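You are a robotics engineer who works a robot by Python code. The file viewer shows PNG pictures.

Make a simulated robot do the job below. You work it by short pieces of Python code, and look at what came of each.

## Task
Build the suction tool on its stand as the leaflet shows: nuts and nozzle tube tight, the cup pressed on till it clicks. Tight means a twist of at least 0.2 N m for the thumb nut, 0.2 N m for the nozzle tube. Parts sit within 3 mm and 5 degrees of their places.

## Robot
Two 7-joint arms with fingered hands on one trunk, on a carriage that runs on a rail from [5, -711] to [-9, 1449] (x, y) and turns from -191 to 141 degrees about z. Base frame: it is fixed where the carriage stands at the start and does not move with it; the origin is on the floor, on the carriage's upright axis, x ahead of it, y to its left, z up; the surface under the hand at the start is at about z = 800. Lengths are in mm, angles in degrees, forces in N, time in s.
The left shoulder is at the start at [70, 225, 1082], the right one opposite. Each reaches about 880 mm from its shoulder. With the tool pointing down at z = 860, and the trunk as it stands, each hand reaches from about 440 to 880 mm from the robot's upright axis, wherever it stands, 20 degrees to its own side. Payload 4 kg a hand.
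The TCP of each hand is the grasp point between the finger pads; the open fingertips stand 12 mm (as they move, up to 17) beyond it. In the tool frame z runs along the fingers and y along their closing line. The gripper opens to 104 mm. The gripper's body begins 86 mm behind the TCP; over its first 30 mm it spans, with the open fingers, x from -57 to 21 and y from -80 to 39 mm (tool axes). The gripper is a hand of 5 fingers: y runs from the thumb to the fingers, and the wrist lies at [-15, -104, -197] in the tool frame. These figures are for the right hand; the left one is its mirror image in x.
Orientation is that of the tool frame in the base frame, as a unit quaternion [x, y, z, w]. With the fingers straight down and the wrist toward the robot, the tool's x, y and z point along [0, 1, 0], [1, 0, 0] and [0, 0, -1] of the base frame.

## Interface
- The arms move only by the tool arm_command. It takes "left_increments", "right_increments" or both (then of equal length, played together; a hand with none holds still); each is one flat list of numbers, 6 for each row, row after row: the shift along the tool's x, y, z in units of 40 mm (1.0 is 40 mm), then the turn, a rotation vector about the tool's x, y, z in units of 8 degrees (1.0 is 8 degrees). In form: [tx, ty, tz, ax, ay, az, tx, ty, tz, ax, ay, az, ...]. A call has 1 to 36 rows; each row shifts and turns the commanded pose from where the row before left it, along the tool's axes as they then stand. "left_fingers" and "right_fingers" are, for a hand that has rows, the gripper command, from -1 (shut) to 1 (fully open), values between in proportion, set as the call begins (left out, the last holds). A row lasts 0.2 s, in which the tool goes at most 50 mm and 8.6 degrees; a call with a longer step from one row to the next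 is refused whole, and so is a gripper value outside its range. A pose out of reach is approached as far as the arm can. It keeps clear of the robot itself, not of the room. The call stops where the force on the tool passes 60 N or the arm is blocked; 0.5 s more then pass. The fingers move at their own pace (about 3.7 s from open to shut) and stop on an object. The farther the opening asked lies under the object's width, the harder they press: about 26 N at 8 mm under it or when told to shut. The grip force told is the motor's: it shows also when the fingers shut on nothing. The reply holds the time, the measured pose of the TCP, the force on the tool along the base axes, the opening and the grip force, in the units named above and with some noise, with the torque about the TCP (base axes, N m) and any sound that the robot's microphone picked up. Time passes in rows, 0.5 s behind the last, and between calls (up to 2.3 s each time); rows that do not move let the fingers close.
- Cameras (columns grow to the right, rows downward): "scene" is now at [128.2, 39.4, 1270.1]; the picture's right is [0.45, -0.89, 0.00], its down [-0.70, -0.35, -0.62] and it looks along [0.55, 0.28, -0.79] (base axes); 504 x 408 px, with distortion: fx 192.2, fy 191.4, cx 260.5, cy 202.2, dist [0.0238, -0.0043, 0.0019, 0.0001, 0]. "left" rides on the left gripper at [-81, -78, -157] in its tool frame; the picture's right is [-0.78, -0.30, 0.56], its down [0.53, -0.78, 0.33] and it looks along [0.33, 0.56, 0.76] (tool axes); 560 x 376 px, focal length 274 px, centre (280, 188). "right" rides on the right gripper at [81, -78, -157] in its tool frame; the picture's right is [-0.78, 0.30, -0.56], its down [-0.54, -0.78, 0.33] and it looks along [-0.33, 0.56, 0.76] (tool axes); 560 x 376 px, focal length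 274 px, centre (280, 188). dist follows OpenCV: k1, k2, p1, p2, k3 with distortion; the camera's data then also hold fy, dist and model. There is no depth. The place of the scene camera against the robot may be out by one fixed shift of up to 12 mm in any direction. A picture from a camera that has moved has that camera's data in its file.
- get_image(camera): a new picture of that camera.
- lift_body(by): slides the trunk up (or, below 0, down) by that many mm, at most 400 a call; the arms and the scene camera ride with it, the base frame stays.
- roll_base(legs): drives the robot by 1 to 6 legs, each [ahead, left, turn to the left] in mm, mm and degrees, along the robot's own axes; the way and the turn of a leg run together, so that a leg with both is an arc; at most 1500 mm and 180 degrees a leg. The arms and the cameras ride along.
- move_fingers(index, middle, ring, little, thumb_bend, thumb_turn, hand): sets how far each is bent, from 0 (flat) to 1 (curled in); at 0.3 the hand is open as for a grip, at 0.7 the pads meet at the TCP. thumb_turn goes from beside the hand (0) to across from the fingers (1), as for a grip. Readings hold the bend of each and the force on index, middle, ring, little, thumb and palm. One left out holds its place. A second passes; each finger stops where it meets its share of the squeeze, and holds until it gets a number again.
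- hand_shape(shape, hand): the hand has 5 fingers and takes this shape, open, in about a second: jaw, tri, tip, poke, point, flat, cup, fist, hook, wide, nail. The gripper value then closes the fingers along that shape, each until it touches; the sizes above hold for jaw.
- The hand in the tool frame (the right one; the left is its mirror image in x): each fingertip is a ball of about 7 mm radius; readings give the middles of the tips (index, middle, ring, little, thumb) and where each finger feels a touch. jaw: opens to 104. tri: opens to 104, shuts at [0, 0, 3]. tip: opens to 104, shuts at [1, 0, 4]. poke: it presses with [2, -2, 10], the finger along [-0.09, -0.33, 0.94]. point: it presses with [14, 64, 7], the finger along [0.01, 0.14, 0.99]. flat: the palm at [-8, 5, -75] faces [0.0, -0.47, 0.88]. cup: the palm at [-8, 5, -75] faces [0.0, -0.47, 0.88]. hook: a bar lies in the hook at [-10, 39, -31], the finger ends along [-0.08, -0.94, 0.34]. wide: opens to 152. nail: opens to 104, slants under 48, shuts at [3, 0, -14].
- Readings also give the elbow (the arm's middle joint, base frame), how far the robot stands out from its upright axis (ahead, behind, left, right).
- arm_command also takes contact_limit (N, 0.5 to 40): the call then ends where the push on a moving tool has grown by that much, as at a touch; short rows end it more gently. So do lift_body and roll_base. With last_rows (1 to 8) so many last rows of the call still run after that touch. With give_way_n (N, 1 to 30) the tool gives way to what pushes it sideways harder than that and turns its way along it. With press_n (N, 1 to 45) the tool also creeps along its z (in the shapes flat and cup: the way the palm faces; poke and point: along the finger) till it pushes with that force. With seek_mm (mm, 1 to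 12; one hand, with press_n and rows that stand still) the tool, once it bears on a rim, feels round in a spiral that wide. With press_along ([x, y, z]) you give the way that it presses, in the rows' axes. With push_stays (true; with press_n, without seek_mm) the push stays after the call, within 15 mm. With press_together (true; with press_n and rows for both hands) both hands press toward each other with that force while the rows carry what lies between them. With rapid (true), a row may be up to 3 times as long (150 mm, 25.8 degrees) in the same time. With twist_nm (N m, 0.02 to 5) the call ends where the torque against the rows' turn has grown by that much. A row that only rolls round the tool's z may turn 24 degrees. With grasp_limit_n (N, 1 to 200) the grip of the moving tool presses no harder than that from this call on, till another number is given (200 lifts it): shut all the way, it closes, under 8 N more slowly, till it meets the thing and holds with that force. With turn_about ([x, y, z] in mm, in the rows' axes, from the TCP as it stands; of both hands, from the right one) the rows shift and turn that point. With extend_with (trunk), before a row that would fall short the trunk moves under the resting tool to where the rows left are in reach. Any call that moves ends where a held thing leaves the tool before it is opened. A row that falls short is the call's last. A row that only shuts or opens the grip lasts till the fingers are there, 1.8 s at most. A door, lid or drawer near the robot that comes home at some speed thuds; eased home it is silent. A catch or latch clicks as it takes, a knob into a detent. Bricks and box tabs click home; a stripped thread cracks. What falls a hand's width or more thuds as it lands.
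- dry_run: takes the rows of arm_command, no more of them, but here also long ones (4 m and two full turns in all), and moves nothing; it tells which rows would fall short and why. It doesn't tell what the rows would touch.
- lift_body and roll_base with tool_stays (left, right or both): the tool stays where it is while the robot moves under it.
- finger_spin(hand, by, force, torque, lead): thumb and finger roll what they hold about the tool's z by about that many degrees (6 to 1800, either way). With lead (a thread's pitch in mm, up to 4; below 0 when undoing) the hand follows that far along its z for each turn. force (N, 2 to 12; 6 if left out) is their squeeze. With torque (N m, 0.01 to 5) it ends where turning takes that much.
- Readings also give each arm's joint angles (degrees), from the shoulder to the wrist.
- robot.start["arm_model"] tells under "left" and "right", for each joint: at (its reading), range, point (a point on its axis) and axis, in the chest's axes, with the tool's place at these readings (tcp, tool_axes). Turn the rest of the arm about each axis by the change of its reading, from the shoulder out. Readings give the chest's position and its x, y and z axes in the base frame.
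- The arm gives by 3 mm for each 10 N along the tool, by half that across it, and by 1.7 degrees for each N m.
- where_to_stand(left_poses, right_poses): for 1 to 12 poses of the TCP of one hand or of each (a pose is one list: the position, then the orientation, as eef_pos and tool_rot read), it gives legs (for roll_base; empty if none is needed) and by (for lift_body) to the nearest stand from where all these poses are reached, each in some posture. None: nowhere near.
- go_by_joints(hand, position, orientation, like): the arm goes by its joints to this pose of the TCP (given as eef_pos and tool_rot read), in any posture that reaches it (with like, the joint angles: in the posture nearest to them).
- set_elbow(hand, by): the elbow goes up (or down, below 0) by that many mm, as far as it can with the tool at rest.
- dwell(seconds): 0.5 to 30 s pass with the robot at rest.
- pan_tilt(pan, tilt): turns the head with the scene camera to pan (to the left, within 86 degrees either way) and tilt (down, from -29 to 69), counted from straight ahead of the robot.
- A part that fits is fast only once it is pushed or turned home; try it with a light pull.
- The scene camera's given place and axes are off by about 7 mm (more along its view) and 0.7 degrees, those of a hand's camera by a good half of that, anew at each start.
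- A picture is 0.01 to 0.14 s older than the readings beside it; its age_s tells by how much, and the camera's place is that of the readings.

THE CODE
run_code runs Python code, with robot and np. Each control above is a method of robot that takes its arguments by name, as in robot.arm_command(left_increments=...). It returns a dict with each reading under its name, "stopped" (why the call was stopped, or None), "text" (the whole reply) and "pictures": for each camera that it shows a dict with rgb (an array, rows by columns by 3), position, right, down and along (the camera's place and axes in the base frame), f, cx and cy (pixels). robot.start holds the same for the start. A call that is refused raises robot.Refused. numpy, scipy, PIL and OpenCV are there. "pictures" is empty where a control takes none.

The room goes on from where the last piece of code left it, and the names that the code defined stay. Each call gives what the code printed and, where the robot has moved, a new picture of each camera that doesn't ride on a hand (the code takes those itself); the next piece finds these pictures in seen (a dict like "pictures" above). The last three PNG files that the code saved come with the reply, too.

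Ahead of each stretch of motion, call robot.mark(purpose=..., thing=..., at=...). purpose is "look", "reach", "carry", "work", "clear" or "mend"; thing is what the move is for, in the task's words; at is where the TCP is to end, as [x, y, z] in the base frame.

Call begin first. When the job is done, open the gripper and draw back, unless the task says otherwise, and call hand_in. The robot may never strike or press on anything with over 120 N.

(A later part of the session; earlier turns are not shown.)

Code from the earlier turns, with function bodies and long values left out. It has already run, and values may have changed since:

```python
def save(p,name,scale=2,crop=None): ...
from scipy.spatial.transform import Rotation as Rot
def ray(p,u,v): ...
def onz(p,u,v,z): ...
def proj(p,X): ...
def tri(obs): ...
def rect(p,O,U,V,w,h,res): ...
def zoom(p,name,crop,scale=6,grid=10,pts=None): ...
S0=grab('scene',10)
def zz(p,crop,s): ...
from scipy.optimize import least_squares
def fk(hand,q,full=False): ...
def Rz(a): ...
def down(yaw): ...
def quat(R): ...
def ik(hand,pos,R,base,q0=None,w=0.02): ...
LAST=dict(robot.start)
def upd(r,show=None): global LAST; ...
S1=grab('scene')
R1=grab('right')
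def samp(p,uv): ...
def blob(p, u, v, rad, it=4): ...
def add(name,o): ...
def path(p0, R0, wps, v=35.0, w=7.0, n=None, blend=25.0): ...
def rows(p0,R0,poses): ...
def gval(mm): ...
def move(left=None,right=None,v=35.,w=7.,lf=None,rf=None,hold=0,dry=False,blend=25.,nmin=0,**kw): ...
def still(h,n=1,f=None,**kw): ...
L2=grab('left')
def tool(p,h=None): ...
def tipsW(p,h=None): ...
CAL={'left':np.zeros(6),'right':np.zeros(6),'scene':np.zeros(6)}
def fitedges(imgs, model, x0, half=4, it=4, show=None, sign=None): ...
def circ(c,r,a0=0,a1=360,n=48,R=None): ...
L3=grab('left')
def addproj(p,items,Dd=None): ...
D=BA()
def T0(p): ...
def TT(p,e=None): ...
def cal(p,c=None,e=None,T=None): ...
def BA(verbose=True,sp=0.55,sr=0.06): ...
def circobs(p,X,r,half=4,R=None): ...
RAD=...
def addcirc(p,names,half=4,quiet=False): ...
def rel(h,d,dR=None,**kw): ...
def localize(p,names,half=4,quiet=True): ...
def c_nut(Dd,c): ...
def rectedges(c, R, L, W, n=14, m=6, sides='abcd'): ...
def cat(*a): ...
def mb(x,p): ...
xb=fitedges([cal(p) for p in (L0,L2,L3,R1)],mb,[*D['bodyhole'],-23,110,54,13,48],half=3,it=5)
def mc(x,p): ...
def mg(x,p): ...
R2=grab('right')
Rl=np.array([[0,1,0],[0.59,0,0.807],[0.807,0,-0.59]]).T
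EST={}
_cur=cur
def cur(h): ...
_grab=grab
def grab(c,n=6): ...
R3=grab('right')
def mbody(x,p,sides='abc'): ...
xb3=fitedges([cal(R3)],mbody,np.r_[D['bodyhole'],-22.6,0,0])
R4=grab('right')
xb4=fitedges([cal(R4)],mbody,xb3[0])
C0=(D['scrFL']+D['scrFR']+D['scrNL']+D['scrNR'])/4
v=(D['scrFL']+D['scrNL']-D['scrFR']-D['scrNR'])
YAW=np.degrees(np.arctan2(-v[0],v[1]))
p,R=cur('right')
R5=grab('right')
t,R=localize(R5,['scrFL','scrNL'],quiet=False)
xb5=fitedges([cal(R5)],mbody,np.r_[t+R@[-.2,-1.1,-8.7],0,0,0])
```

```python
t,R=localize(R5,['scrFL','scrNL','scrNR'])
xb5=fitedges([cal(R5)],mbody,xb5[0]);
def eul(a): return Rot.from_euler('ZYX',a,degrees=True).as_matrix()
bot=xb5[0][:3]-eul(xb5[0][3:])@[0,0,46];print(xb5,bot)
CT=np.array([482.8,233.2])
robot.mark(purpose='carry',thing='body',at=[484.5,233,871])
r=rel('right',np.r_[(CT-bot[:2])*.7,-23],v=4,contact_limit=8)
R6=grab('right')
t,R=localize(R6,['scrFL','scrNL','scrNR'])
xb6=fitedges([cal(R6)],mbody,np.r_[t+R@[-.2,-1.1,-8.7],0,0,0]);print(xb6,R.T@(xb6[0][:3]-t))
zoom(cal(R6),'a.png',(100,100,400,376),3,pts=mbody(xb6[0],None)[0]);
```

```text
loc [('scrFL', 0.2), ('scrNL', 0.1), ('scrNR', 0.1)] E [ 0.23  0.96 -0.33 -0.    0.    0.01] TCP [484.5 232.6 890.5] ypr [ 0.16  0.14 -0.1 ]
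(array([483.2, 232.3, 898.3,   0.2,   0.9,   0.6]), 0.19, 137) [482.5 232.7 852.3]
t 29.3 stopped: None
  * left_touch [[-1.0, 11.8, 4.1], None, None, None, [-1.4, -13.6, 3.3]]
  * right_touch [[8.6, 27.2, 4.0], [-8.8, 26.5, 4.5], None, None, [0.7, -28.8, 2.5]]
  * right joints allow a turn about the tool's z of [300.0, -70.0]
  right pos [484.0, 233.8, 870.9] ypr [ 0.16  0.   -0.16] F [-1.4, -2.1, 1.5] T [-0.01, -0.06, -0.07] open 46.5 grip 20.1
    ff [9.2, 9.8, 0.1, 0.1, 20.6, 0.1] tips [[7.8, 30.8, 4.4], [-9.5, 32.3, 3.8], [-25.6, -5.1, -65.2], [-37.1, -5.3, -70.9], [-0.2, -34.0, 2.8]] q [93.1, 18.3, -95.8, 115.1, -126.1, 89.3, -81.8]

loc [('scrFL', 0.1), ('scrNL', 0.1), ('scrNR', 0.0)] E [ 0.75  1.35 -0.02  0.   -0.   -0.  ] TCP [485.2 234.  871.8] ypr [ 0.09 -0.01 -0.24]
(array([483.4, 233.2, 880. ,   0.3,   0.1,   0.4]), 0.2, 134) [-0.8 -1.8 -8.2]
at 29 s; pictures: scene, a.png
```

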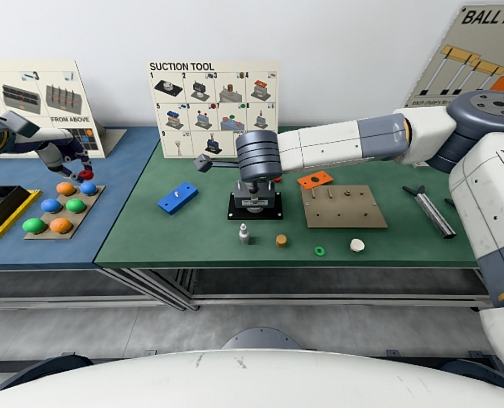

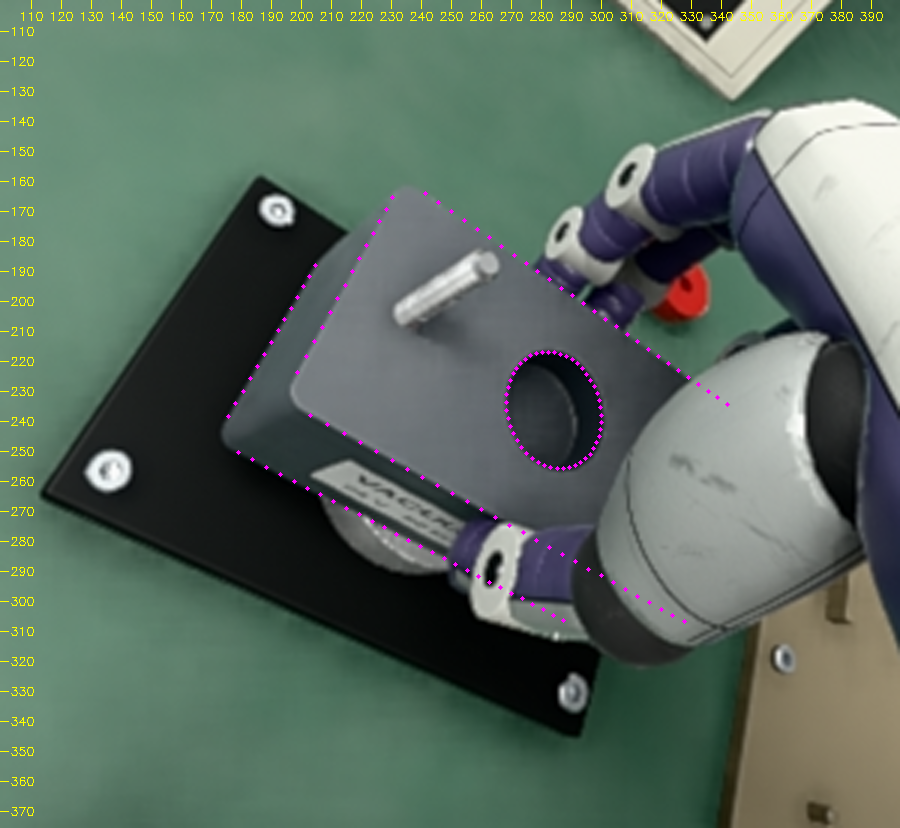

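```python
robot.mark(purpose='work',thing='body',at=[484.5,233.5,870])
r=rel('right',[-0.3,-0.3,-3.0])
R7=grab('right')
t,R=localize(R7,['scrFL','scrNL','scrNR'])
xb7=fitedges([cal(R7)],mbody,xb6[0]);print(xb7,R.T@(xb7[0][:3]-t))
s1=zz(S1,(215,140),8); s0=zz(S0,(180,130),7)
ob=[('scrFL',s1(146,430)),('scrFR',s1(505,427)),('scrNL',s1(125,599)),('scrNR',s1(517,596)),('flange',s1(323,486)),('nut1',s1(188,510)),('nut2',s1(496,299)),('bodyhole',s1(215,169)),('gasH1',s1(722,346)),('lfCup',s1(315,38)),('covH1',(S1,188,187.2)),('covH2',(S1,166,203.8)),
 ('scrFL',s0(460,312)),('scrNL',s0(374,422)),('scrFR',s0(730,408)),('scrNR',s0(657,533)),('nut1',s0(446,375)),('nut2',s0(785,311)),('flange',s0(553,391)),('bodyhole',s0(608,135)),('covH1',s0(238,190)),('covH2',s0(82,240)),('gasH1',s0(956,412))]
def f(c): return np.concatenate([(proj(cal(o[0],c[:6],c[6:] if o[0] is S0 else None),D[k])-o[1:])/.3 for k,o in ob]+[c/[8,8,10,.6,.6,.6,4,4,2,.2,.2,.2]])
s=least_squares(f,np.zeros(12)); CAL['scene']=s.x[:6]; S0['E']=s.x[6:]; print(s.x,np.abs(s.fun).max())
q0,q1=cal(S0),cal(S1)
def t2(a,b): return tri([(q0,*s0(*a)[1:]),(q1,*s1(*b)[1:])])
print('filter top',t2((565,670),(533,791)),'nozzle tip',t2((349,478),(224,678)),'seal',t2((775,851),(838,885)),'cup',t2((1042,922),(1143,837)))
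print(fitedges([q0,q1],lambda x,p:circ(x[:3],x[3]),[*t2((565,670),(533,791))[0],12.5],half=1.5))
for z in (824,828,832): print(onz(q1,*s1(533,791)[1:],z))
print('filter near bottom',onz(q1,*s1(527,858)[1:],804),'nozzle near bottom',onz(q1,*s1(242,830)[1:],804),'seal',onz(q1,*s1(838,885)[1:],808))
```

```text
t 29.7 stopped: None
  * left_touch [[-1.5, 11.4, 3.3], None, None, None, [-1.1, -14.2, 3.1]]
  * right_touch [[7.9, 27.3, 3.7], [-8.9, 26.6, 3.5], None, None, [1.1, -28.3, 3.1]]
  * right joints allow a turn about the tool's z of [300.0, -70.0]
  right pos [483.9, 233.8, 870.4] ypr [ 0.   -0.16 -0.16] F [-0.2, -2.0, 7.4] T [-0.01, -0.06, -0.03] open 46.5 grip 19.5
    ff [10.0, 10.7, 0.0, 0.0, 20.5, 0.0] tips [[7.8, 30.8, 4.4], [-9.5, 32.3, 3.8], [-25.6, -5.1, -65.2], [-37.1, -5.3, -70.9], [-0.2, -34.0, 2.8]] q [93.0, 18.3, -95.9, 115.2, -126.4, 89.3, -81.5]

loc [('scrFL', 0.1), ('scrNL', 0.1), ('scrNR', 0.1)] E [ 1.13  0.77 -0.42  0.01 -0.   -0.  ] TCP [485.1 233.9 871.3] ypr [ 0.03 -0.13 -0.06]
(array([483.5, 233.2, 880. ,   0.4,   0.3,   0.5]), 0.2, 134) [-0.7 -1.6 -8.7]
[-1.   1.6 -3.8 -0.3 -0.3 -0.1  0.2  3.1 -0.   0.   0.   0. ] 1.6563932570969087
filter top (array([359.6, 163.9, 828.7]), [0.2, 0.2]) nozzle tip (array([369.1, 258.9, 882.1]), [0.3, 0.3]) seal (array([336.5,  67. , 809.6]), [0.2, 0.2]) cup (array([342.6, -21.9, 833. ]), [0.0, 0.0])
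(array([359.6, 164.2, 828.2,  12.8]), 0.1, 96)
[362.2 163.4 824. ]
[360.1 163.8 828. ]
[358.1 164.3 832. ]
filter near bottom [348.2 164.6 804. ] nozzle near bottom [358.2 258.3 804. ] seal [337.4  66.5 808. ]
at 30 s; pictures: scene
```

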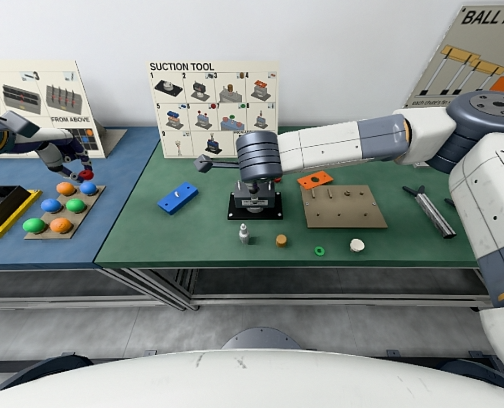

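```python
BASE=lambda:(LAST['robot x, y, heading'][0],LAST['robot x, y, heading'][1],LAST['robot x, y, heading'][2],LAST['chest position'][2])
print(BASE())
p,R=cur('right')
for yw in (10,-10,-25):
    print(yw,ik('right',[360,164,828],down(yw),BASE(),LAST['right_joint angles']))
    move(right=[(p+[0,0,60],R),([360,164,900],down(yw)),([360,164,826],down(yw))],dry=True)
```

```text
(-1.2, 213.8, -0.4, 1084.4)
10 (array([ 100.2,   26.3, -113.9,  143.2, -135.6,   84.3,  -65.9]), np.float64(0.1517629403374108), np.float64(0.8343895293537287))
10 rows; right hand would fall short: row 8 (row 8: joint 4 at its end (1 is at the shoulder); short by 9.0 mm and 0.0 degrees; another posture of the arm reaches the last pose; with extend_with the robot looks for a place from which the rows are in reach)
right fingertips at the last pose, as now bent (base frame): [[388.0, 177.0, 817.0], [392.0, 160.0, 816.0], [358.0, 138.0, 887.0], [361.0, 126.0, 892.0], [325.0, 157.0, 818.0]]
-10 (array([ 109.9,   13.3, -119.4,  139.6, -122.1,   86.8,  -39.6]), np.float64(0.09805011590334776), np.float64(4.393031811261267))
10 rows; every row is in reach
right fingertips at the last pose, as now bent (base frame): [[390.0, 166.0, 816.0], [388.0, 149.0, 816.0], [350.0, 139.0, 887.0], [348.0, 127.0, 892.0], [325.0, 169.0, 818.0]]
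-25 (array([ 113.3,    6.7, -120.1,  135.4, -110.5,   87.5,  -26.1]), np.float64(0.05624661202876685), np.float64(8.588220754219918))
10 rows; every row is in reach
right fingertips at the last pose, as now bent (base frame): [[390.0, 157.0, 816.0], [384.0, 142.0, 816.0], [344.0, 143.0, 887.0], [339.0, 132.0, 892.0], [328.0, 178.0, 818.0]]
at 30 s; pictures: scene
```

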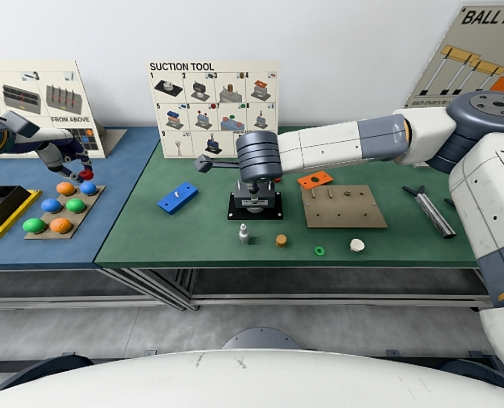

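```python
def move(left=None,right=None,v=35.,w=7.,lf=None,rf=None,hold=0,pre=0,dry=False,blend=25.,nmin=0,**kw):
    H={h:x for h,x in(('left',left),('right',right)) if x is not None}
    n=max([nmin]+[len(path(*cur(h),x,v,w,blend=blend)) for h,x in H.items()])
    a={h+'_increments':[0.]*6*pre+rows(*cur(h),path(*cur(h),x,v,w,n,blend))+[0.]*6*hold for h,x in H.items()}
    if dry:
        print(n,'rows;',robot.dry_run(**a)['text'].split('\n')[0]); return
    if lf is not None: a['left_fingers']=gval(lf)
    if rf is not None: a['right_fingers']=gval(rf)
    return upd(robot.arm_command(**a,**kw),list(H))
robot.mark(purpose='clear',thing='body',at=[484,233,925])
r=rel('right',[0,0,55],rf=72,pre=1,v=28)
R8=grab('right')
robot.mark(purpose='reach',thing='filter',at=[360,164,828])
r=move(right=[([400,190,925],down(-14)),([360,164,872],down(-20))],rf=48,v=32)
R9=grab('right')
save(R8,'a.png',2);save(R9,'b.png',2)
```

```text
t 32.4 stopped: None
  * left_touch [[-1.0, 11.2, 4.3], None, None, None, [-0.7, -13.5, 3.6]]
  * right joints allow a turn about the tool's z of [300.0, -60.0]
  right pos [485.7, 235.2, 919.9] ypr [-0.    0.24 -0.08] F [-0.4, 0.9, -0.1] T [-0.01, -0.03, -0.01] open 72.1 grip 0.1
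    ff [0.1, 0.0, 0.0, 0.0, 0.0, 0.0] tips [[8.3, 43.4, 3.9], [-9.1, 42.4, 3.6], [-25.6, -7.1, -54.4], [-36.1, -7.5, -61.3], [0.1, -43.7, 3.0]] q [97.6, 18.2, -91.4, 114.5, -119.6, 91.8, -84.2]
t 34.3 stopped: None
  * left_touch [[-1.0, 11.4, 4.3], None, None, None, [0.1, -14.4, 2.8]]
  * right joints allow a turn about the tool's z of [250.0, -20.0]
  right pos [358.0, 163.9, 869.8] ypr [-20.11  -0.33   0.47] F [0.3, 0.2, 0.7] T [-0.02, -0.01, 0.01] open 47.6 grip 0.1
    ff [0.1, 0.1, 0.1, 0.0, 0.0, 0.0] tips [[8.3, 30.8, 3.5], [-10.3, 31.1, 4.1], [-25.6, -7.1, -54.4], [-36.1, -7.5, -61.3], [-0.1, -32.5, 3.0]] q [106.8, 15.7, -106.5, 138.8, -111.3, 99.5, -37.5]
at 34 s; pictures: scene, a.png, b.png
```

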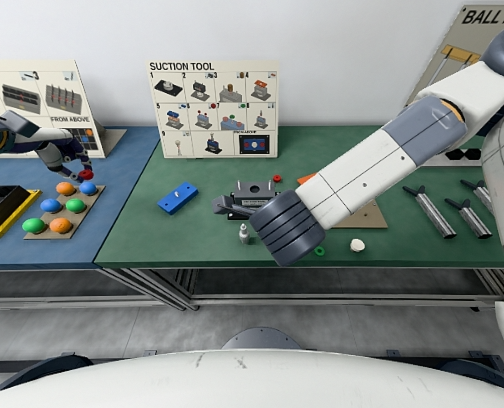

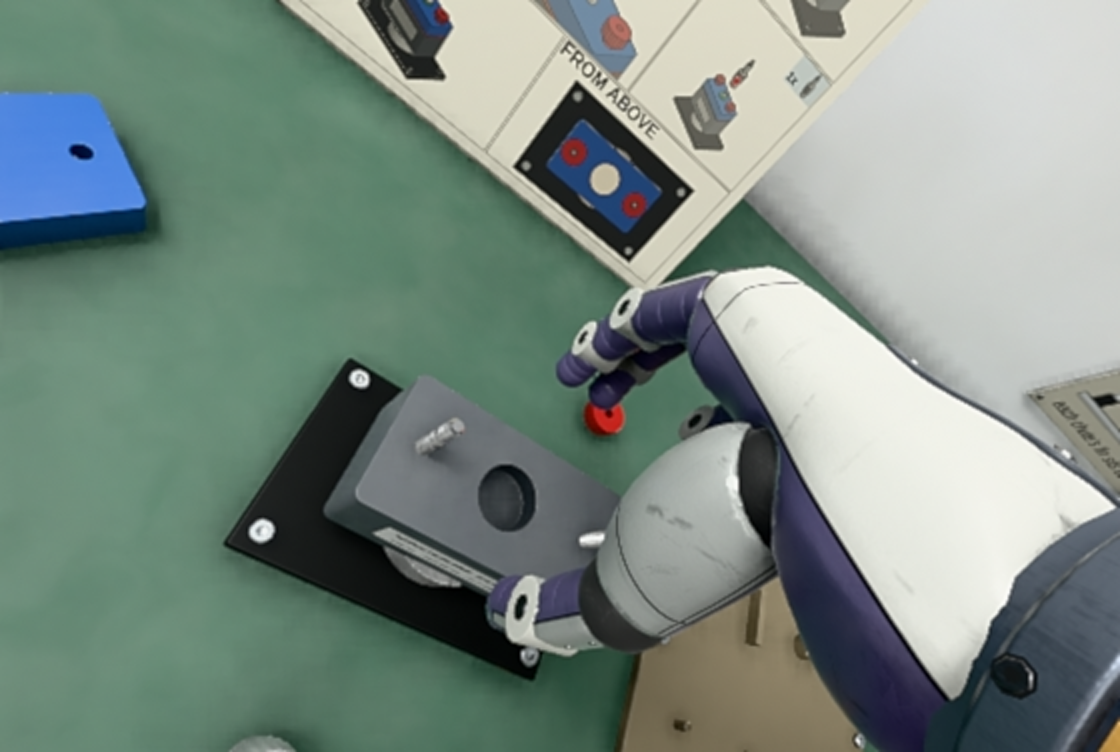

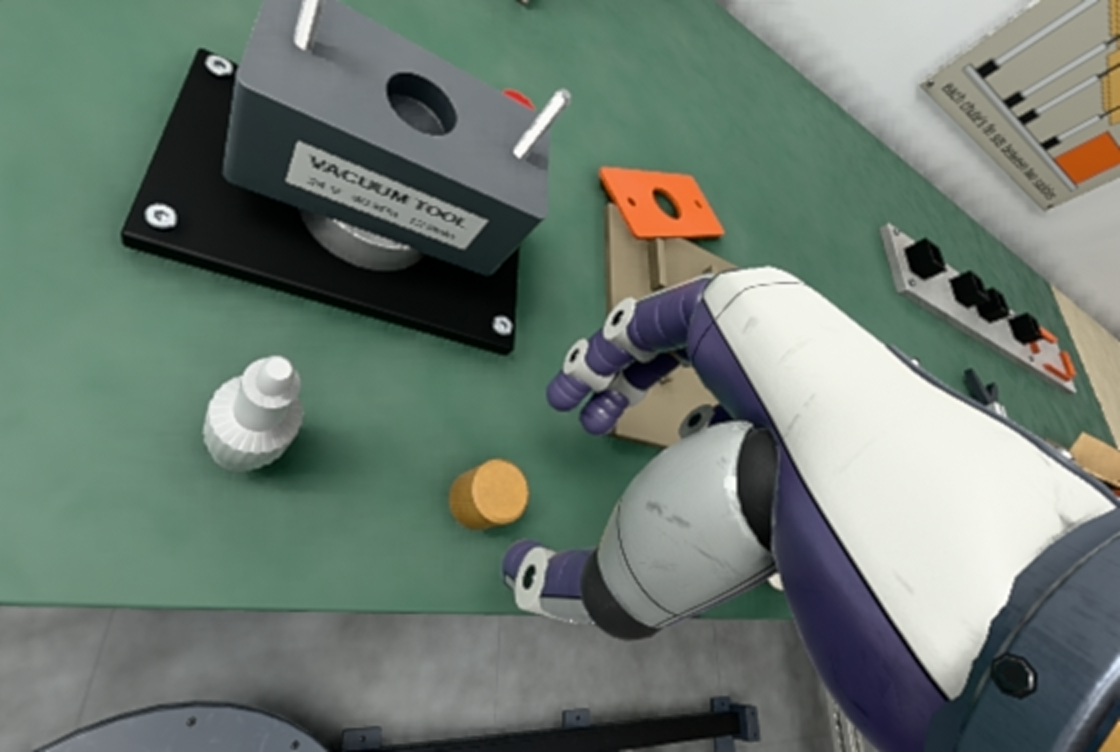

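```python
D['hole2']=np.array([483,233.2,879.3]); RAD['hole2']=13.2
addcirc(R8,['scrFL','scrNL','hole2','covH1']); addcirc(R9,['scrFL','scrNL','scrNR','hole2','gasH1'])
o=circobs(R8,D['lfCup'],10,R=Rl); add('lfCup',o[0])
D.update(BA(False)); print({k:D[k] for k in('hole2','flange','scrFL','nut2','covH1','gasH1')},R8['E'],R9['E'])
q=cal(R9)
def facing(c,p): d=p['position']-c; return np.degrees(np.arctan2(d[1],d[0]))
def mf(x,p):
    a=facing(x[:3],p); return cat(circ(x[:3],x[3]),circ([x[0],x[1],804.3],x[3]-0.3,a-70,a+70,24))
xf=fitedges([q],mf,[359.6,164,828.3,12.5]);print(xf,TT(R9)[0])
def mh(x,p):
    a=facing(D['hole2'],p)+180; return circ(D['hole2']-[0,0,x[0]],13,a-40,a+40,20)
print('depth',fitedges([cal(R8),cal(R9)],mh,[13],half=3))
zoom(q,'a.png',(90,160,310,290),6,pts=mf(xf[0],q)[0])
zoom(q,'b.png',(100,0,310,150),6,pts=np.concatenate([circ(D['hole2']+[0,s*41,z],3,n=8)[0] for s in(-1,1) for z in (0,32)]));
```

```text
scrFL [ 0.5 -1.2  4.7] 0.09; scrNL [ 0.2 -1.1  4.5] 0.1; hole2 [ 0.8 -1.7 13.6] 0.08; covH1 [ 0.7 -1.   3.6] 0.1; 
scrFL [-0.5 -0.5  4.7] 0.11; scrNL [-0.4 -0.6  4.6] 0.13; scrNR [-0.5 -0.5  4.9] 0.17; hole2 [ 1.4 -0.7 13.5] 0.1; gasH1 [-0.3 -0.8  3.2] 0.1; 
left [1.28 2.92 1.2  0.11 0.13 0.15] [0.78 0.71 1.12 0.1  0.09 0.08]
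right [-0.78 -0.08 -2.47 -0.25 -0.02 -0.55] [0.95 0.79 1.07 0.11 0.1  0.08]
scene [-0.  0. -0.  0.  0.  0.] [ 8.   8.  10.   0.6  0.6  0.6]
{'hole2': array([483.2, 233.2, 881. ]), 'flange': array([483.2, 232.8, 832.7]), 'scrFL': array([522.7, 303.3, 816.6]), 'nut2': array([590.6, 163.2, 819. ]), 'covH1': array([542.2, 446. , 822.9]), 'gasH1': array([570. ,  71.5, 813.1])} [-0.5  0.4 -0.1  0.   0.   0. ] [ 0.  -0.2  0.3  0.  -0.  -0. ]
(array([359.6, 164. , 827.7,  13. ]), 0.1, 72) [358.  164.  870.6]
depth (array([10.3]), 0.3, 40)
at 34 s; pictures: a.png, b.png
```

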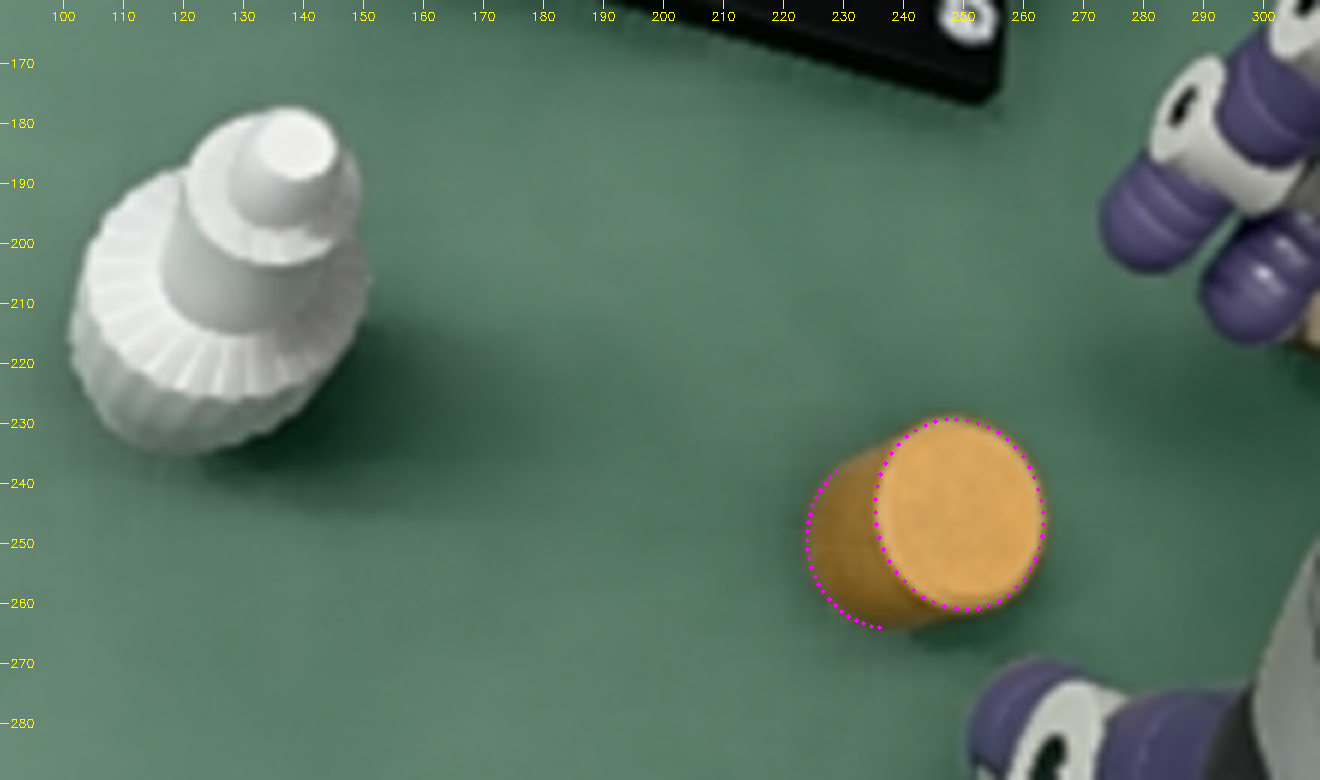

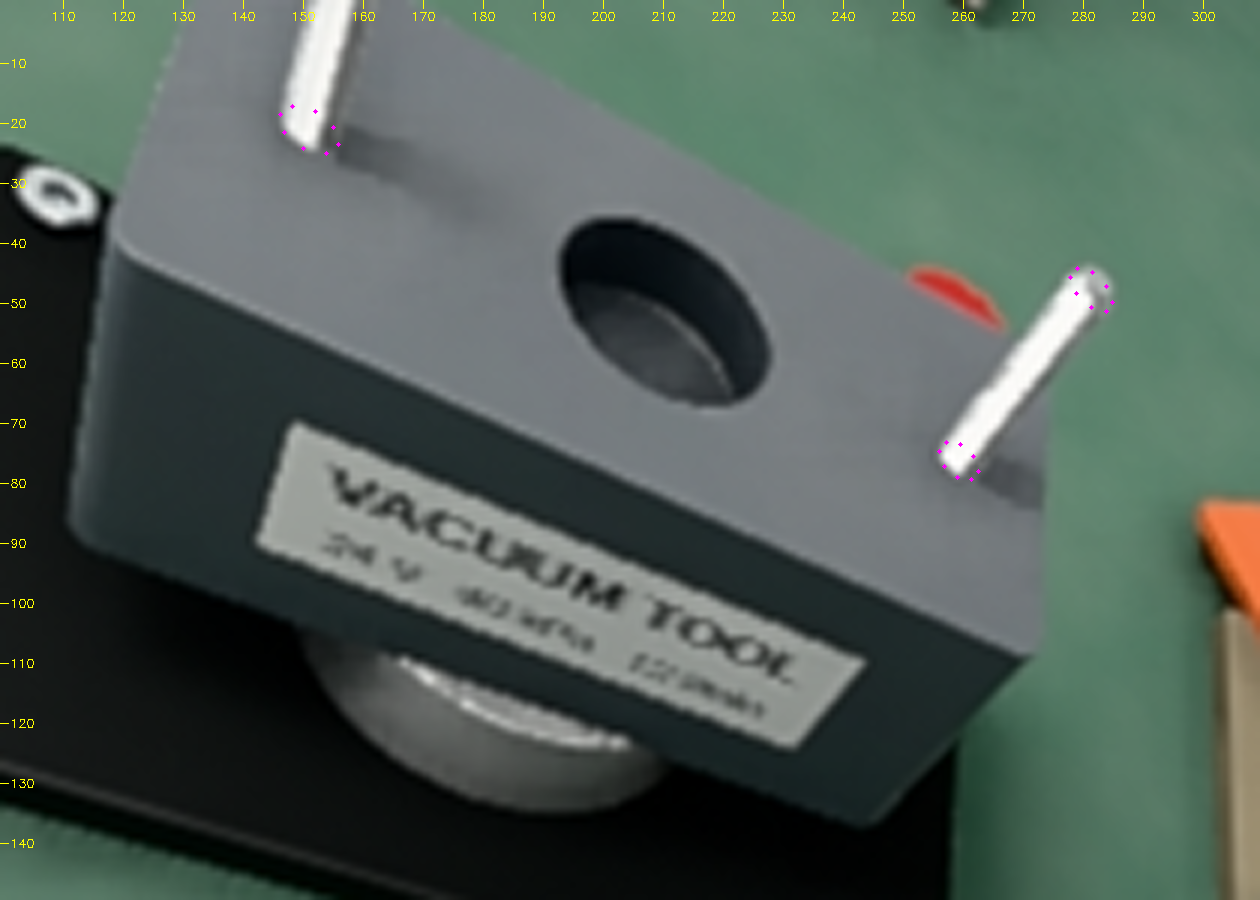

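```python
SCAL=s.x[:6].copy() if False else np.array([-1,1.6,-3.8,-.3,-.3,-.1])
def mb2(x,p):
    R=Rz(x[3]); c=x[:3]; r=p['raw']
    if r is R9: return cat(rectedges(c,R,x[4],x[5]),circ(c,x[6]),rectedges(c-[0,0,x[7]],R,x[4],x[5],sides='b'))
    return cat(rectedges(c,R,x[4],x[5],sides='abc'),circ(c,x[6]),rectedges(c-[0,0,x[7]],R,x[4],x[5],sides='bc'))
xx=fitedges([cal(p) for p in (R7,R8,R9)],mb2,[*D['hole2'],0,110,56.5,13.4,47],half=3,it=5);print('on stand',np.array2string(xx[0],precision=2),xx[1:])
xx2=fitedges([cal(p) for p in (R1,R2,L2,L3)],lambda x,p: mb2(x,p) if p['raw'] is R2 else mb(x,p),xb[0],half=3,it=5);print('on table',np.array2string(xx2[0],precision=2),xx2[1:])
q=cal(R9)
zoom(q,'b.png',(130,90,260,150),10,pts=np.r_[circ(D['flange'],31.5,140,220,20)[0],circ(D['flange']-[0,0,20],31.5,120,240,20)[0],rectedges(D['flange'],Rz(0.2),110,56,sides='b')[0]]);
```

```text
on stand [483.33 233.23 880.86   0.35 110.2   56.22  13.43  47.39] (0.1, 427)
on table [636.49 279.95 850.41 -22.65 110.1   56.52  13.25  46.57] (0.1, 581)
at 34 s; pictures: b.png
```

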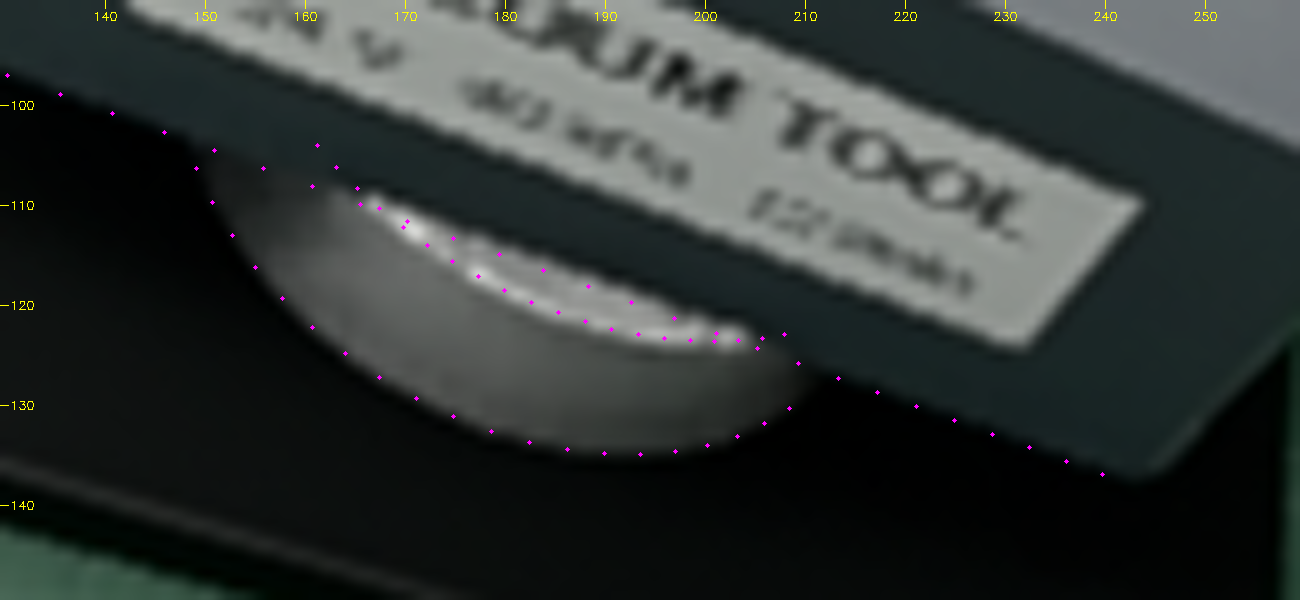

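```python
TZ=802.8
def mf(x,p):
    a=facing(x[:3],p); return cat(circ(x[:3],x[3]),circ([x[0],x[1],TZ],x[3]-0.2,a-70,a+70,24))
xf=fitedges([cal(R9)],mf,[359.6,164,828.3,12.5]);print(xf)
for p in (R7,R8,R9): print('depth',fitedges([cal(p)],mh,[14],half=3))
F0=xf[0][:3]
r=move(right=[(np.r_[F0[:2],826.5],down(-20))],v=16,rf=42)
R10=grab('right'); t,R=localize(R10,['scrNL','scrNR'])
xf=fitedges([cal(R10)],mf,xf[0]);print(xf,R.T@(xf[0][:3]-t))
print(fitedges([cal(R10),cal(R9)],lambda x,p:circ(x[:3],x[3]),xf[0]))
zoom(cal(R10),'a.png',(90,130,360,320),4,pts=np.r_[tipsW(R10),mf(xf[0],cal(R10))[0]]);
```

```text
(array([360. , 163.2, 826.1,  13.1]), 0.1, 72)
depth (array([14.]), 0.0, 0)
depth (array([9.6]), 0.1, 20)
depth (array([14.9]), 0.16, 8)
t 35.4 stopped: None
  * left_touch [[-0.5, 11.2, 3.8], None, None, None, [-1.3, -14.0, 3.0]]
  * right joints allow a turn about the tool's z of [250.0, -90.0]
  right pos [361.5, 161.6, 825.8] ypr [-20.11   0.1   -0.35] F [0.6, 0.3, -0.6] T [0.0, 0.0, 0.01] open 40.8 grip 0.1
    ff [0.1, 0.1, 0.1, 0.1, 0.0, 0.0] tips [[7.7, 27.8, 3.9], [-9.0, 28.4, 3.9], [-25.6, -7.1, -54.4], [-36.2, -8.7, -61.8], [-0.1, -29.4, 2.9]] q [102.0, 14.3, -113.0, 137.0, -118.6, 98.0, -36.0]

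loc [('scrNL', 0.1), ('scrNR', 0.1)] E [-0.46  0.52 -0.19 -0.01  0.    0.03] TCP [361.3 161.5 826. ] ypr [-20.13   0.12  -0.34]
(array([360.2, 163. , 826.4,  13.1]), 0.09, 72) [ 1.1 -1.6 -0.4]
(array([359.4, 164.6, 828.8,  12.9]), 0.1, 96)
at 35 s; pictures: scene, a.png
```

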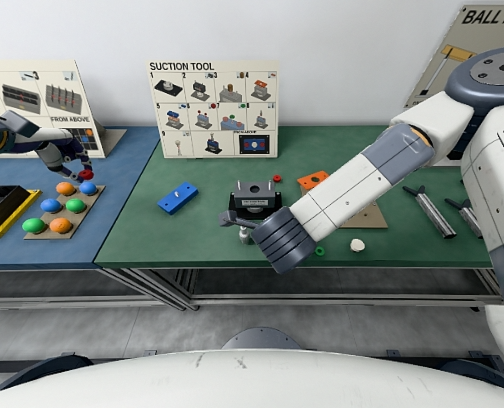

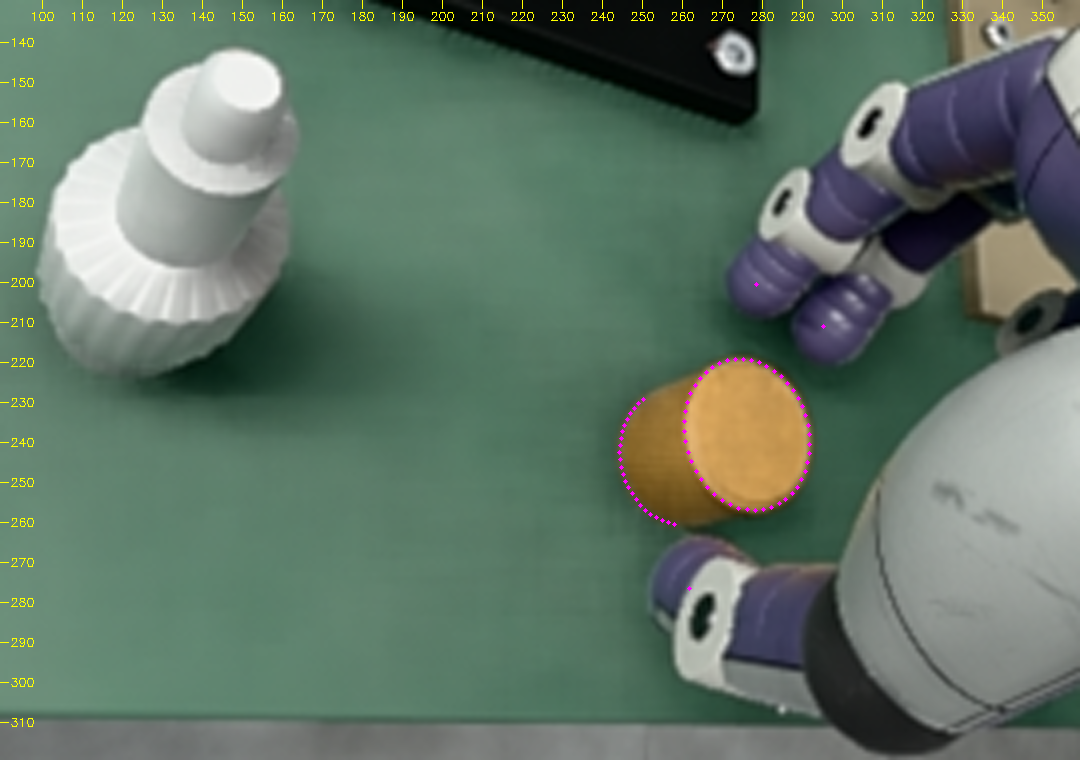

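```python
r=rel('right',[-1.0,1.8,0],rf=0,hold=4,grasp_limit_n=10)
R11=grab('right'); t,R=localize(R11,['scrNL','scrNR'])
def mcyl(r1,h,r2=None,span=70):
    def m(x,p):
        Rr=eul([0,x[3],x[4]]); a=facing(x[:3],p); P,T=cat(circ(x[:3],r1,R=Rr),circ(x[:3]-Rr@[0,0,h],r2 or r1,a-span,a+span,24,R=Rr))
        for s in (-86,86):
            u=Rr@[np.cos(np.radians(a+s)),np.sin(np.radians(a+s)),0]
            P=np.r_[P,x[:3]+u*(r2 or r1)-np.linspace(.2,.8,6)[:,None]*h*Rr[:,2]]; T=np.r_[T,np.tile(Rr[:,2],(6,1))]
        return P,T
    return m
for p in (R10,R11):
  for h in (24,26):
    xf=fitedges([cal(p)],mcyl(13.1,h,12.9),[359.8,163.8,827,0,0]);t,R=TT(p);print(h,xf,R.T@(xf[0][:3]-t))
zoom(cal(R11),'a.png',(220,170,340,310),7,pts=np.r_[tipsW(R11),mcyl(13.1,h,12.9)(xf[0],cal(R11))[0]]);
```

```text
t 36.9 stopped: None
  * left_mean force [-0.02, -0.02, -0.18]
  * left_touch [[-0.8, 10.1, 4.1], None, None, None, [-0.4, -13.9, 2.7]]
  * right_mean force [0.27, -0.13, 0.45]
  * right_touch [[8.0, 12.1, 4.5], [-5.8, 11.2, 4.1], None, None, [0.0, -13.0, 3.0]]
  * right joints allow a turn about the tool's z of [250.0, -90.0]
  right pos [359.7, 162.1, 825.3] ypr [-20.11   0.1   -0.35] F [-0.1, -0.9, -0.8] T [0.0, 0.02, 0.0] open 18.4 grip 10.3
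    ff [5.1, 4.7, 0.1, 0.1, 9.8, 0.1] tips [[9.9, 14.9, 4.6], [-7.9, 14.8, 4.6], [-24.7, -7.3, -58.8], [-36.0, -8.1, -65.2], [0.5, -17.9, 2.4]] q [102.0, 14.0, -112.8, 137.0, -118.4, 98.1, -35.7]

loc [('scrNL', 0.0), ('scrNR', 0.1)] E [-0.1   0.19 -0.24  0.    0.   -0.  ] TCP [359.9 162.6 826.4] ypr [-20.06   0.11  -0.37]
24 (array([360.1, 163.1, 826.5,  -0.5,  -0.3]), 0.1, 82) [ 1.1 -1.7 -0.5]
26 (array([360.7, 161.7, 824.4,  -1.4,  -1.9]), 0.19, 81) [ 0.1 -0.7  1.6]
24 (array([360.1, 162.6, 826.6,   0.3,   0.3]), 0.1, 76) [ 0.   0.2 -0.2]
26 (array([360.8, 161. , 824.3,  -0.5,  -1.4]), 0.15, 77) [-1.2  1.4  2.1]
at 37 s; pictures: scene, a.png
```

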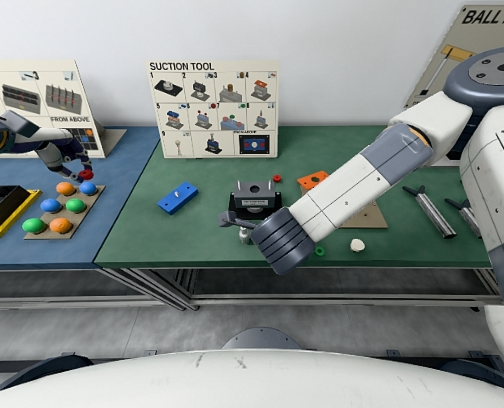

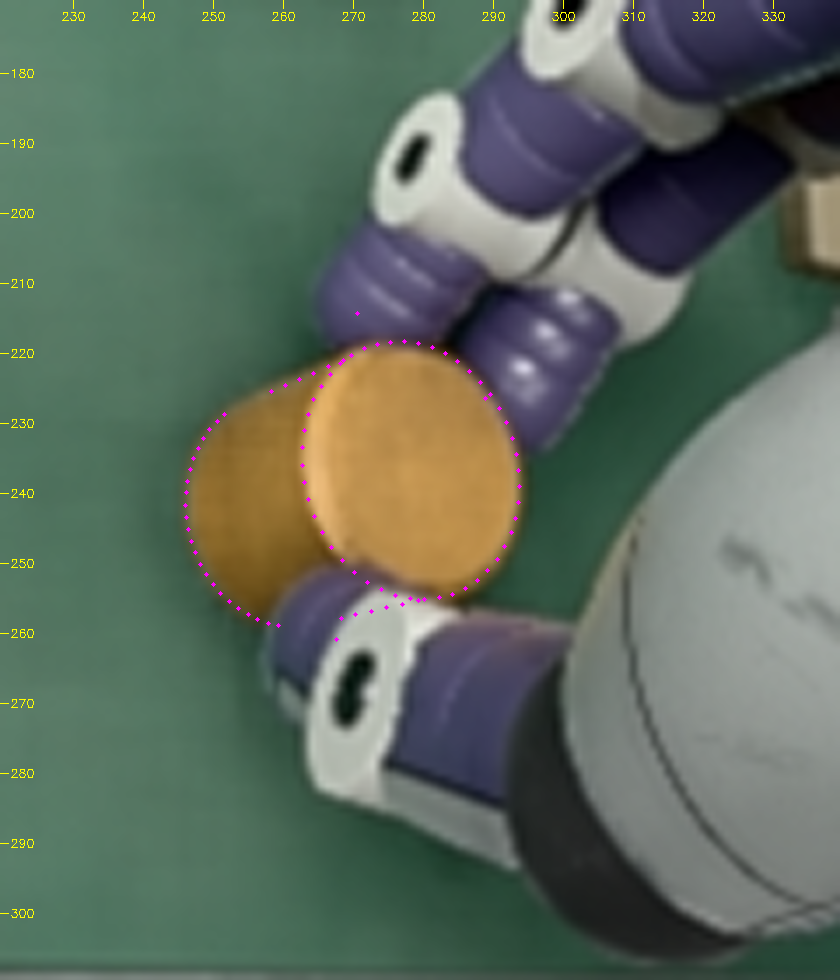

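```python
robot.mark(purpose='carry',thing='filter',at=[483,233,892])
p,R=cur('right'); H2=np.array([483.3,233.2,880.8])
r=move(right=[(p+[4,0,75],R),([460,226,932],down(0)),([482.6,233.2,909.5],down(0))],v=28,w=6)
R12=grab('right'); t,R=localize(R12,['scrFL','scrNL','scrNR','covH1'])
xf=fitedges([cal(R12)],mcyl(13.1,24,12.9),np.r_[t+[0,0,.2],0,0]);print(xf,R.T@(xf[0][:3]-t))
xb8=fitedges([cal(R12)],lambda x,p:cat(rectedges(np.r_[x[:2],880.8],Rz(x[2]),110.2,56.3,sides='abc'),rectedges(np.r_[x[:2],833.3],Rz(x[2]),110.2,56.3,sides='bc')),[*H2[:2],0]);print(xb8)
zoom(cal(R12),'a.png',(200,170,340,310),7,pts=mcyl(13.1,24,12.9)(xf[0],cal(R12))[0]);
```

```text
t 39.4 stopped: None
  * left_touch [[-1.5, 12.3, 4.5], None, None, None, [0.0, -12.7, 3.2]]
  * right_touch [[5.6, 11.0, 4.4], [-6.5, 10.5, 2.8], None, None, [0.1, -13.2, 2.8]]
  * right joints allow a turn about the tool's z of [300.0, -60.0]
  right pos [482.6, 231.1, 909.7] ypr [ 0.16  0.24 -0.08] F [0.0, 0.4, -0.5] T [0.03, -0.01, -0.02] open 18.8 grip 9.8
    ff [5.6, 4.0, 0.0, 0.1, 10.0, 0.0] tips [[9.9, 14.9, 4.6], [-8.6, 15.4, 4.2], [-25.4, -4.4, -65.7], [-37.2, -6.3, -70.6], [0.5, -17.9, 2.4]] q [107.2, 17.6, -102.6, 115.6, -115.1, 81.9, -78.5]

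loc [('scrFL', 0.1), ('scrNL', 0.1), ('scrNR', 0.1), ('covH1', 0.1)] E [-0.55  0.65 -0.46  0.01  0.01  0.02] TCP [482.2 232.  910.2] ypr [ 0.17  0.22 -0.02]
(array([482. , 232.2, 911.2,   0.4,   0.5]), 0.12, 76) [ 0.2 -0.2 -1. ]
(array([483.2, 233.2,   0.3]), 0.17, 104)
at 39 s; pictures: scene, a.png
```

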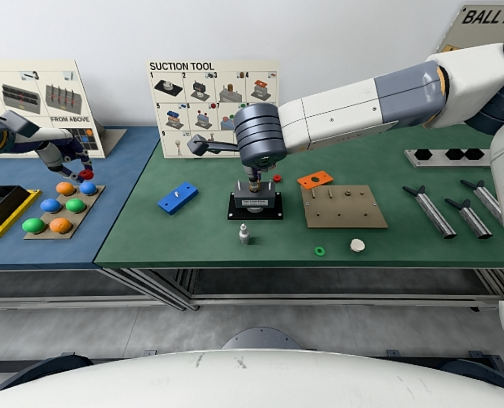

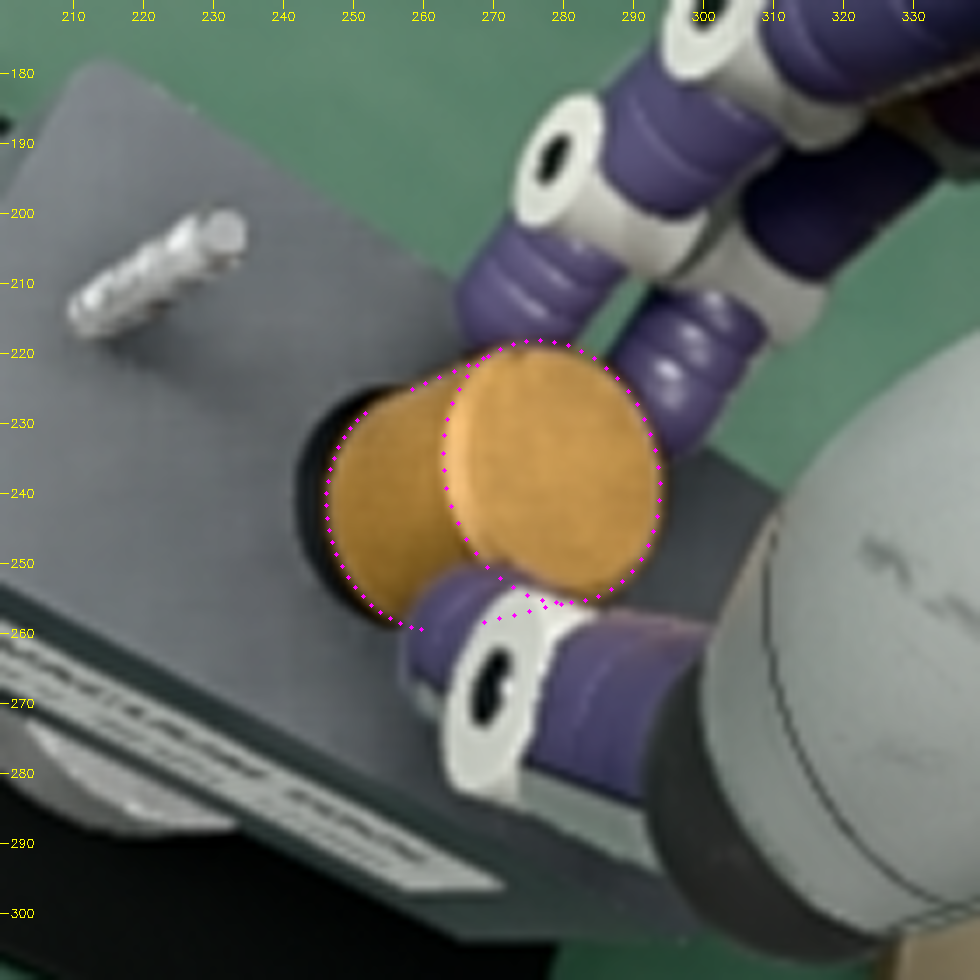

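```python
p,R=cur('right')
r=move(right=[(p+[1.0,0.7,-2],R),(p+[1.0,0.7,-22],R)],v=3,blend=1,contact_limit=4)
R13=grab('right'); t,R=localize(R13,['scrFL','scrNL','scrNR','covH1'])
xf=fitedges([cal(R13)],lambda x,p:circ(x,13.1),t+[0,0,.5]);print(xf,R.T@(xf[0][:3]-t))
zoom(cal(R13),'a.png',(200,170,340,310),7);
```

```text
t 41.0 stopped: stopped in row 6 (right hand): the force on the tool changed by as much as was asked; the commanded pose now lies on the row's line, as far along as the tool got
  * left_touch [[-1.7, 12.3, 4.2], None, None, None, [-1.3, -13.2, 3.2]]
  * right_touch [[6.6, 10.7, 3.9], [-5.9, 10.4, 3.7], None, None, [0.2, -12.9, 3.2]]
  * right joints allow a turn about the tool's z of [300.0, -70.0]
  * stopped in row 6 (right hand) the force on the tool changed by as much as was asked; the commanded pose now lies on the row's line, as far along as the tool got
  right pos [482.7, 233.0, 902.1] ypr [ 0.16  0.24 -0.08] F [0.6, 0.8, -0.3] T [0.0, -0.02, -0.01] open 19.5 grip 9.5
    ff [5.8, 4.3, 0.0, 0.1, 10.2, 0.0] tips [[9.9, 14.9, 4.6], [-8.7, 14.7, 3.1], [-25.4, -4.4, -65.7], [-37.2, -6.3, -70.6], [0.1, -19.0, 2.7]] q [106.5, 17.1, -103.1, 115.5, -116.0, 81.7, -77.9]

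loc [('scrFL', 0.1), ('scrNL', 0.0), ('scrNR', 0.2), ('covH1', 0.1)] E [-0.18  0.66  0.77  0.01  0.01  0.03] TCP [482.2 234.  903.3] ypr [0.16 0.19 0.05]
(array([482.3, 233.3, 903.4]), 0.11, 47) [-0.7  0.  -0.1]
at 41 s; pictures: scene, a.png
```

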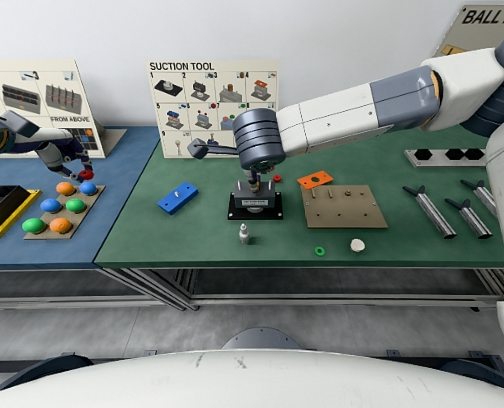

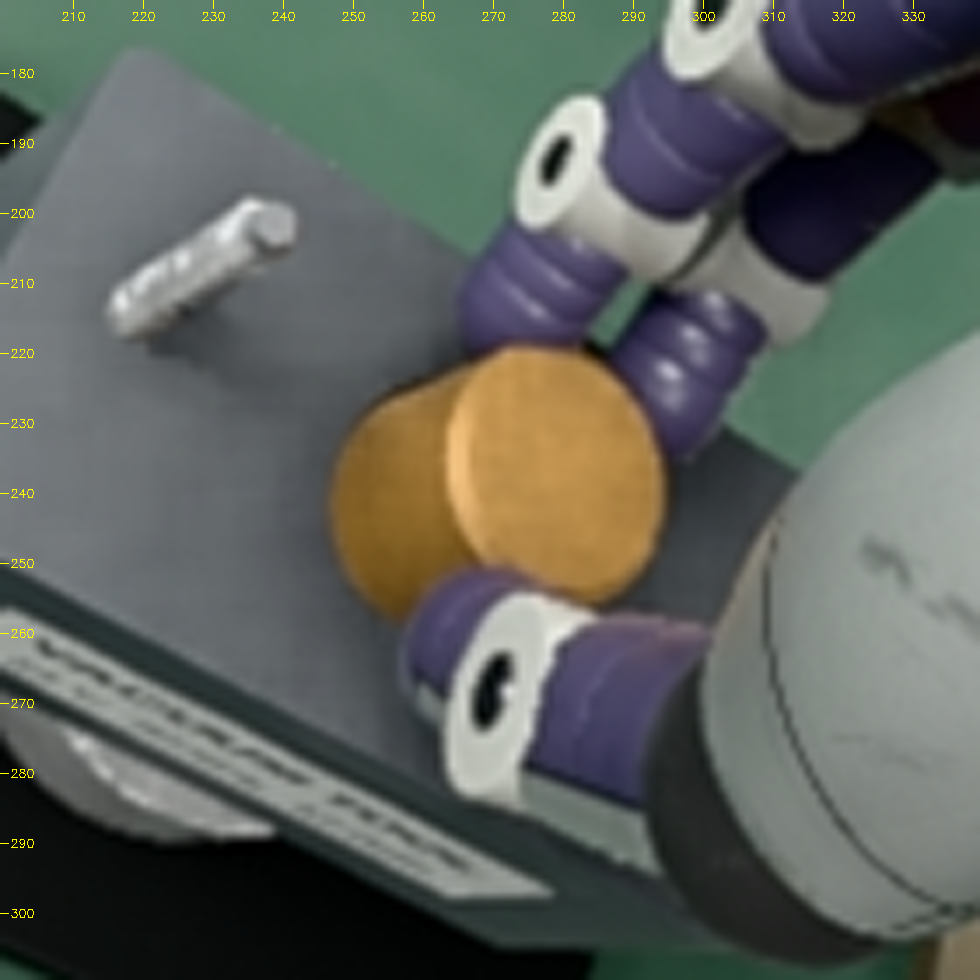

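```python
p,R=cur('right')
a=rows(p,R,[(p+[1.1,-0.3,0],R)]+[(p+[1.1,-0.3,-z],R) for z in (1.5,3.5,6,9,12,15)])
r=upd(robot.arm_command(right_increments=a,contact_limit=5),'right')
R14=grab('right'); t,R=localize(R14,['scrFL','scrNL','scrNR','covH1'])
xf=fitedges([cal(R14)],lambda x,p:circ(x,13.1),t+[0,0,.5]);print(xf,R.T@(xf[0][:3]-t))
zoom(cal(R14),'a.png',(200,170,340,310),7);
```

```text
t 42.7 stopped: None
  * left_touch [[-2.0, 12.6, 4.2], None, None, None, [-2.5, -12.9, 3.6]]
  * right_touch [[6.3, 10.7, 3.6], [-7.0, 10.3, 2.5], None, None, [-0.4, -12.7, 3.3]]
  * right joints allow a turn about the tool's z of [300.0, -70.0]
  right pos [484.5, 233.9, 889.9] ypr [0.   0.16 0.16] F [0.6, -2.8, 4.7] T [0.0, 0.0, -0.03] open 19.5 grip 10.5
    ff [5.5, 5.3, 0.0, 0.0, 10.6, 0.0] tips [[9.9, 14.9, 4.6], [-8.7, 14.7, 3.1], [-25.4, -4.4, -65.7], [-37.2, -6.3, -70.6], [0.1, -19.0, 2.7]] q [105.3, 16.9, -104.2, 115.2, -117.9, 81.0, -77.2]

loc [('scrFL', 0.1), ('scrNL', 0.2), ('scrNR', 0.1), ('covH1', 0.2)] E [ 0.48  0.3   0.77 -0.   -0.    0.1 ] TCP [484.5 233.8 891.1] ypr [0.09 0.12 0.15]
(array([484. , 233.3, 892.4]), 0.11, 47) [-0.5 -0.5 -1.3]
at 43 s; pictures: scene, a.png
```

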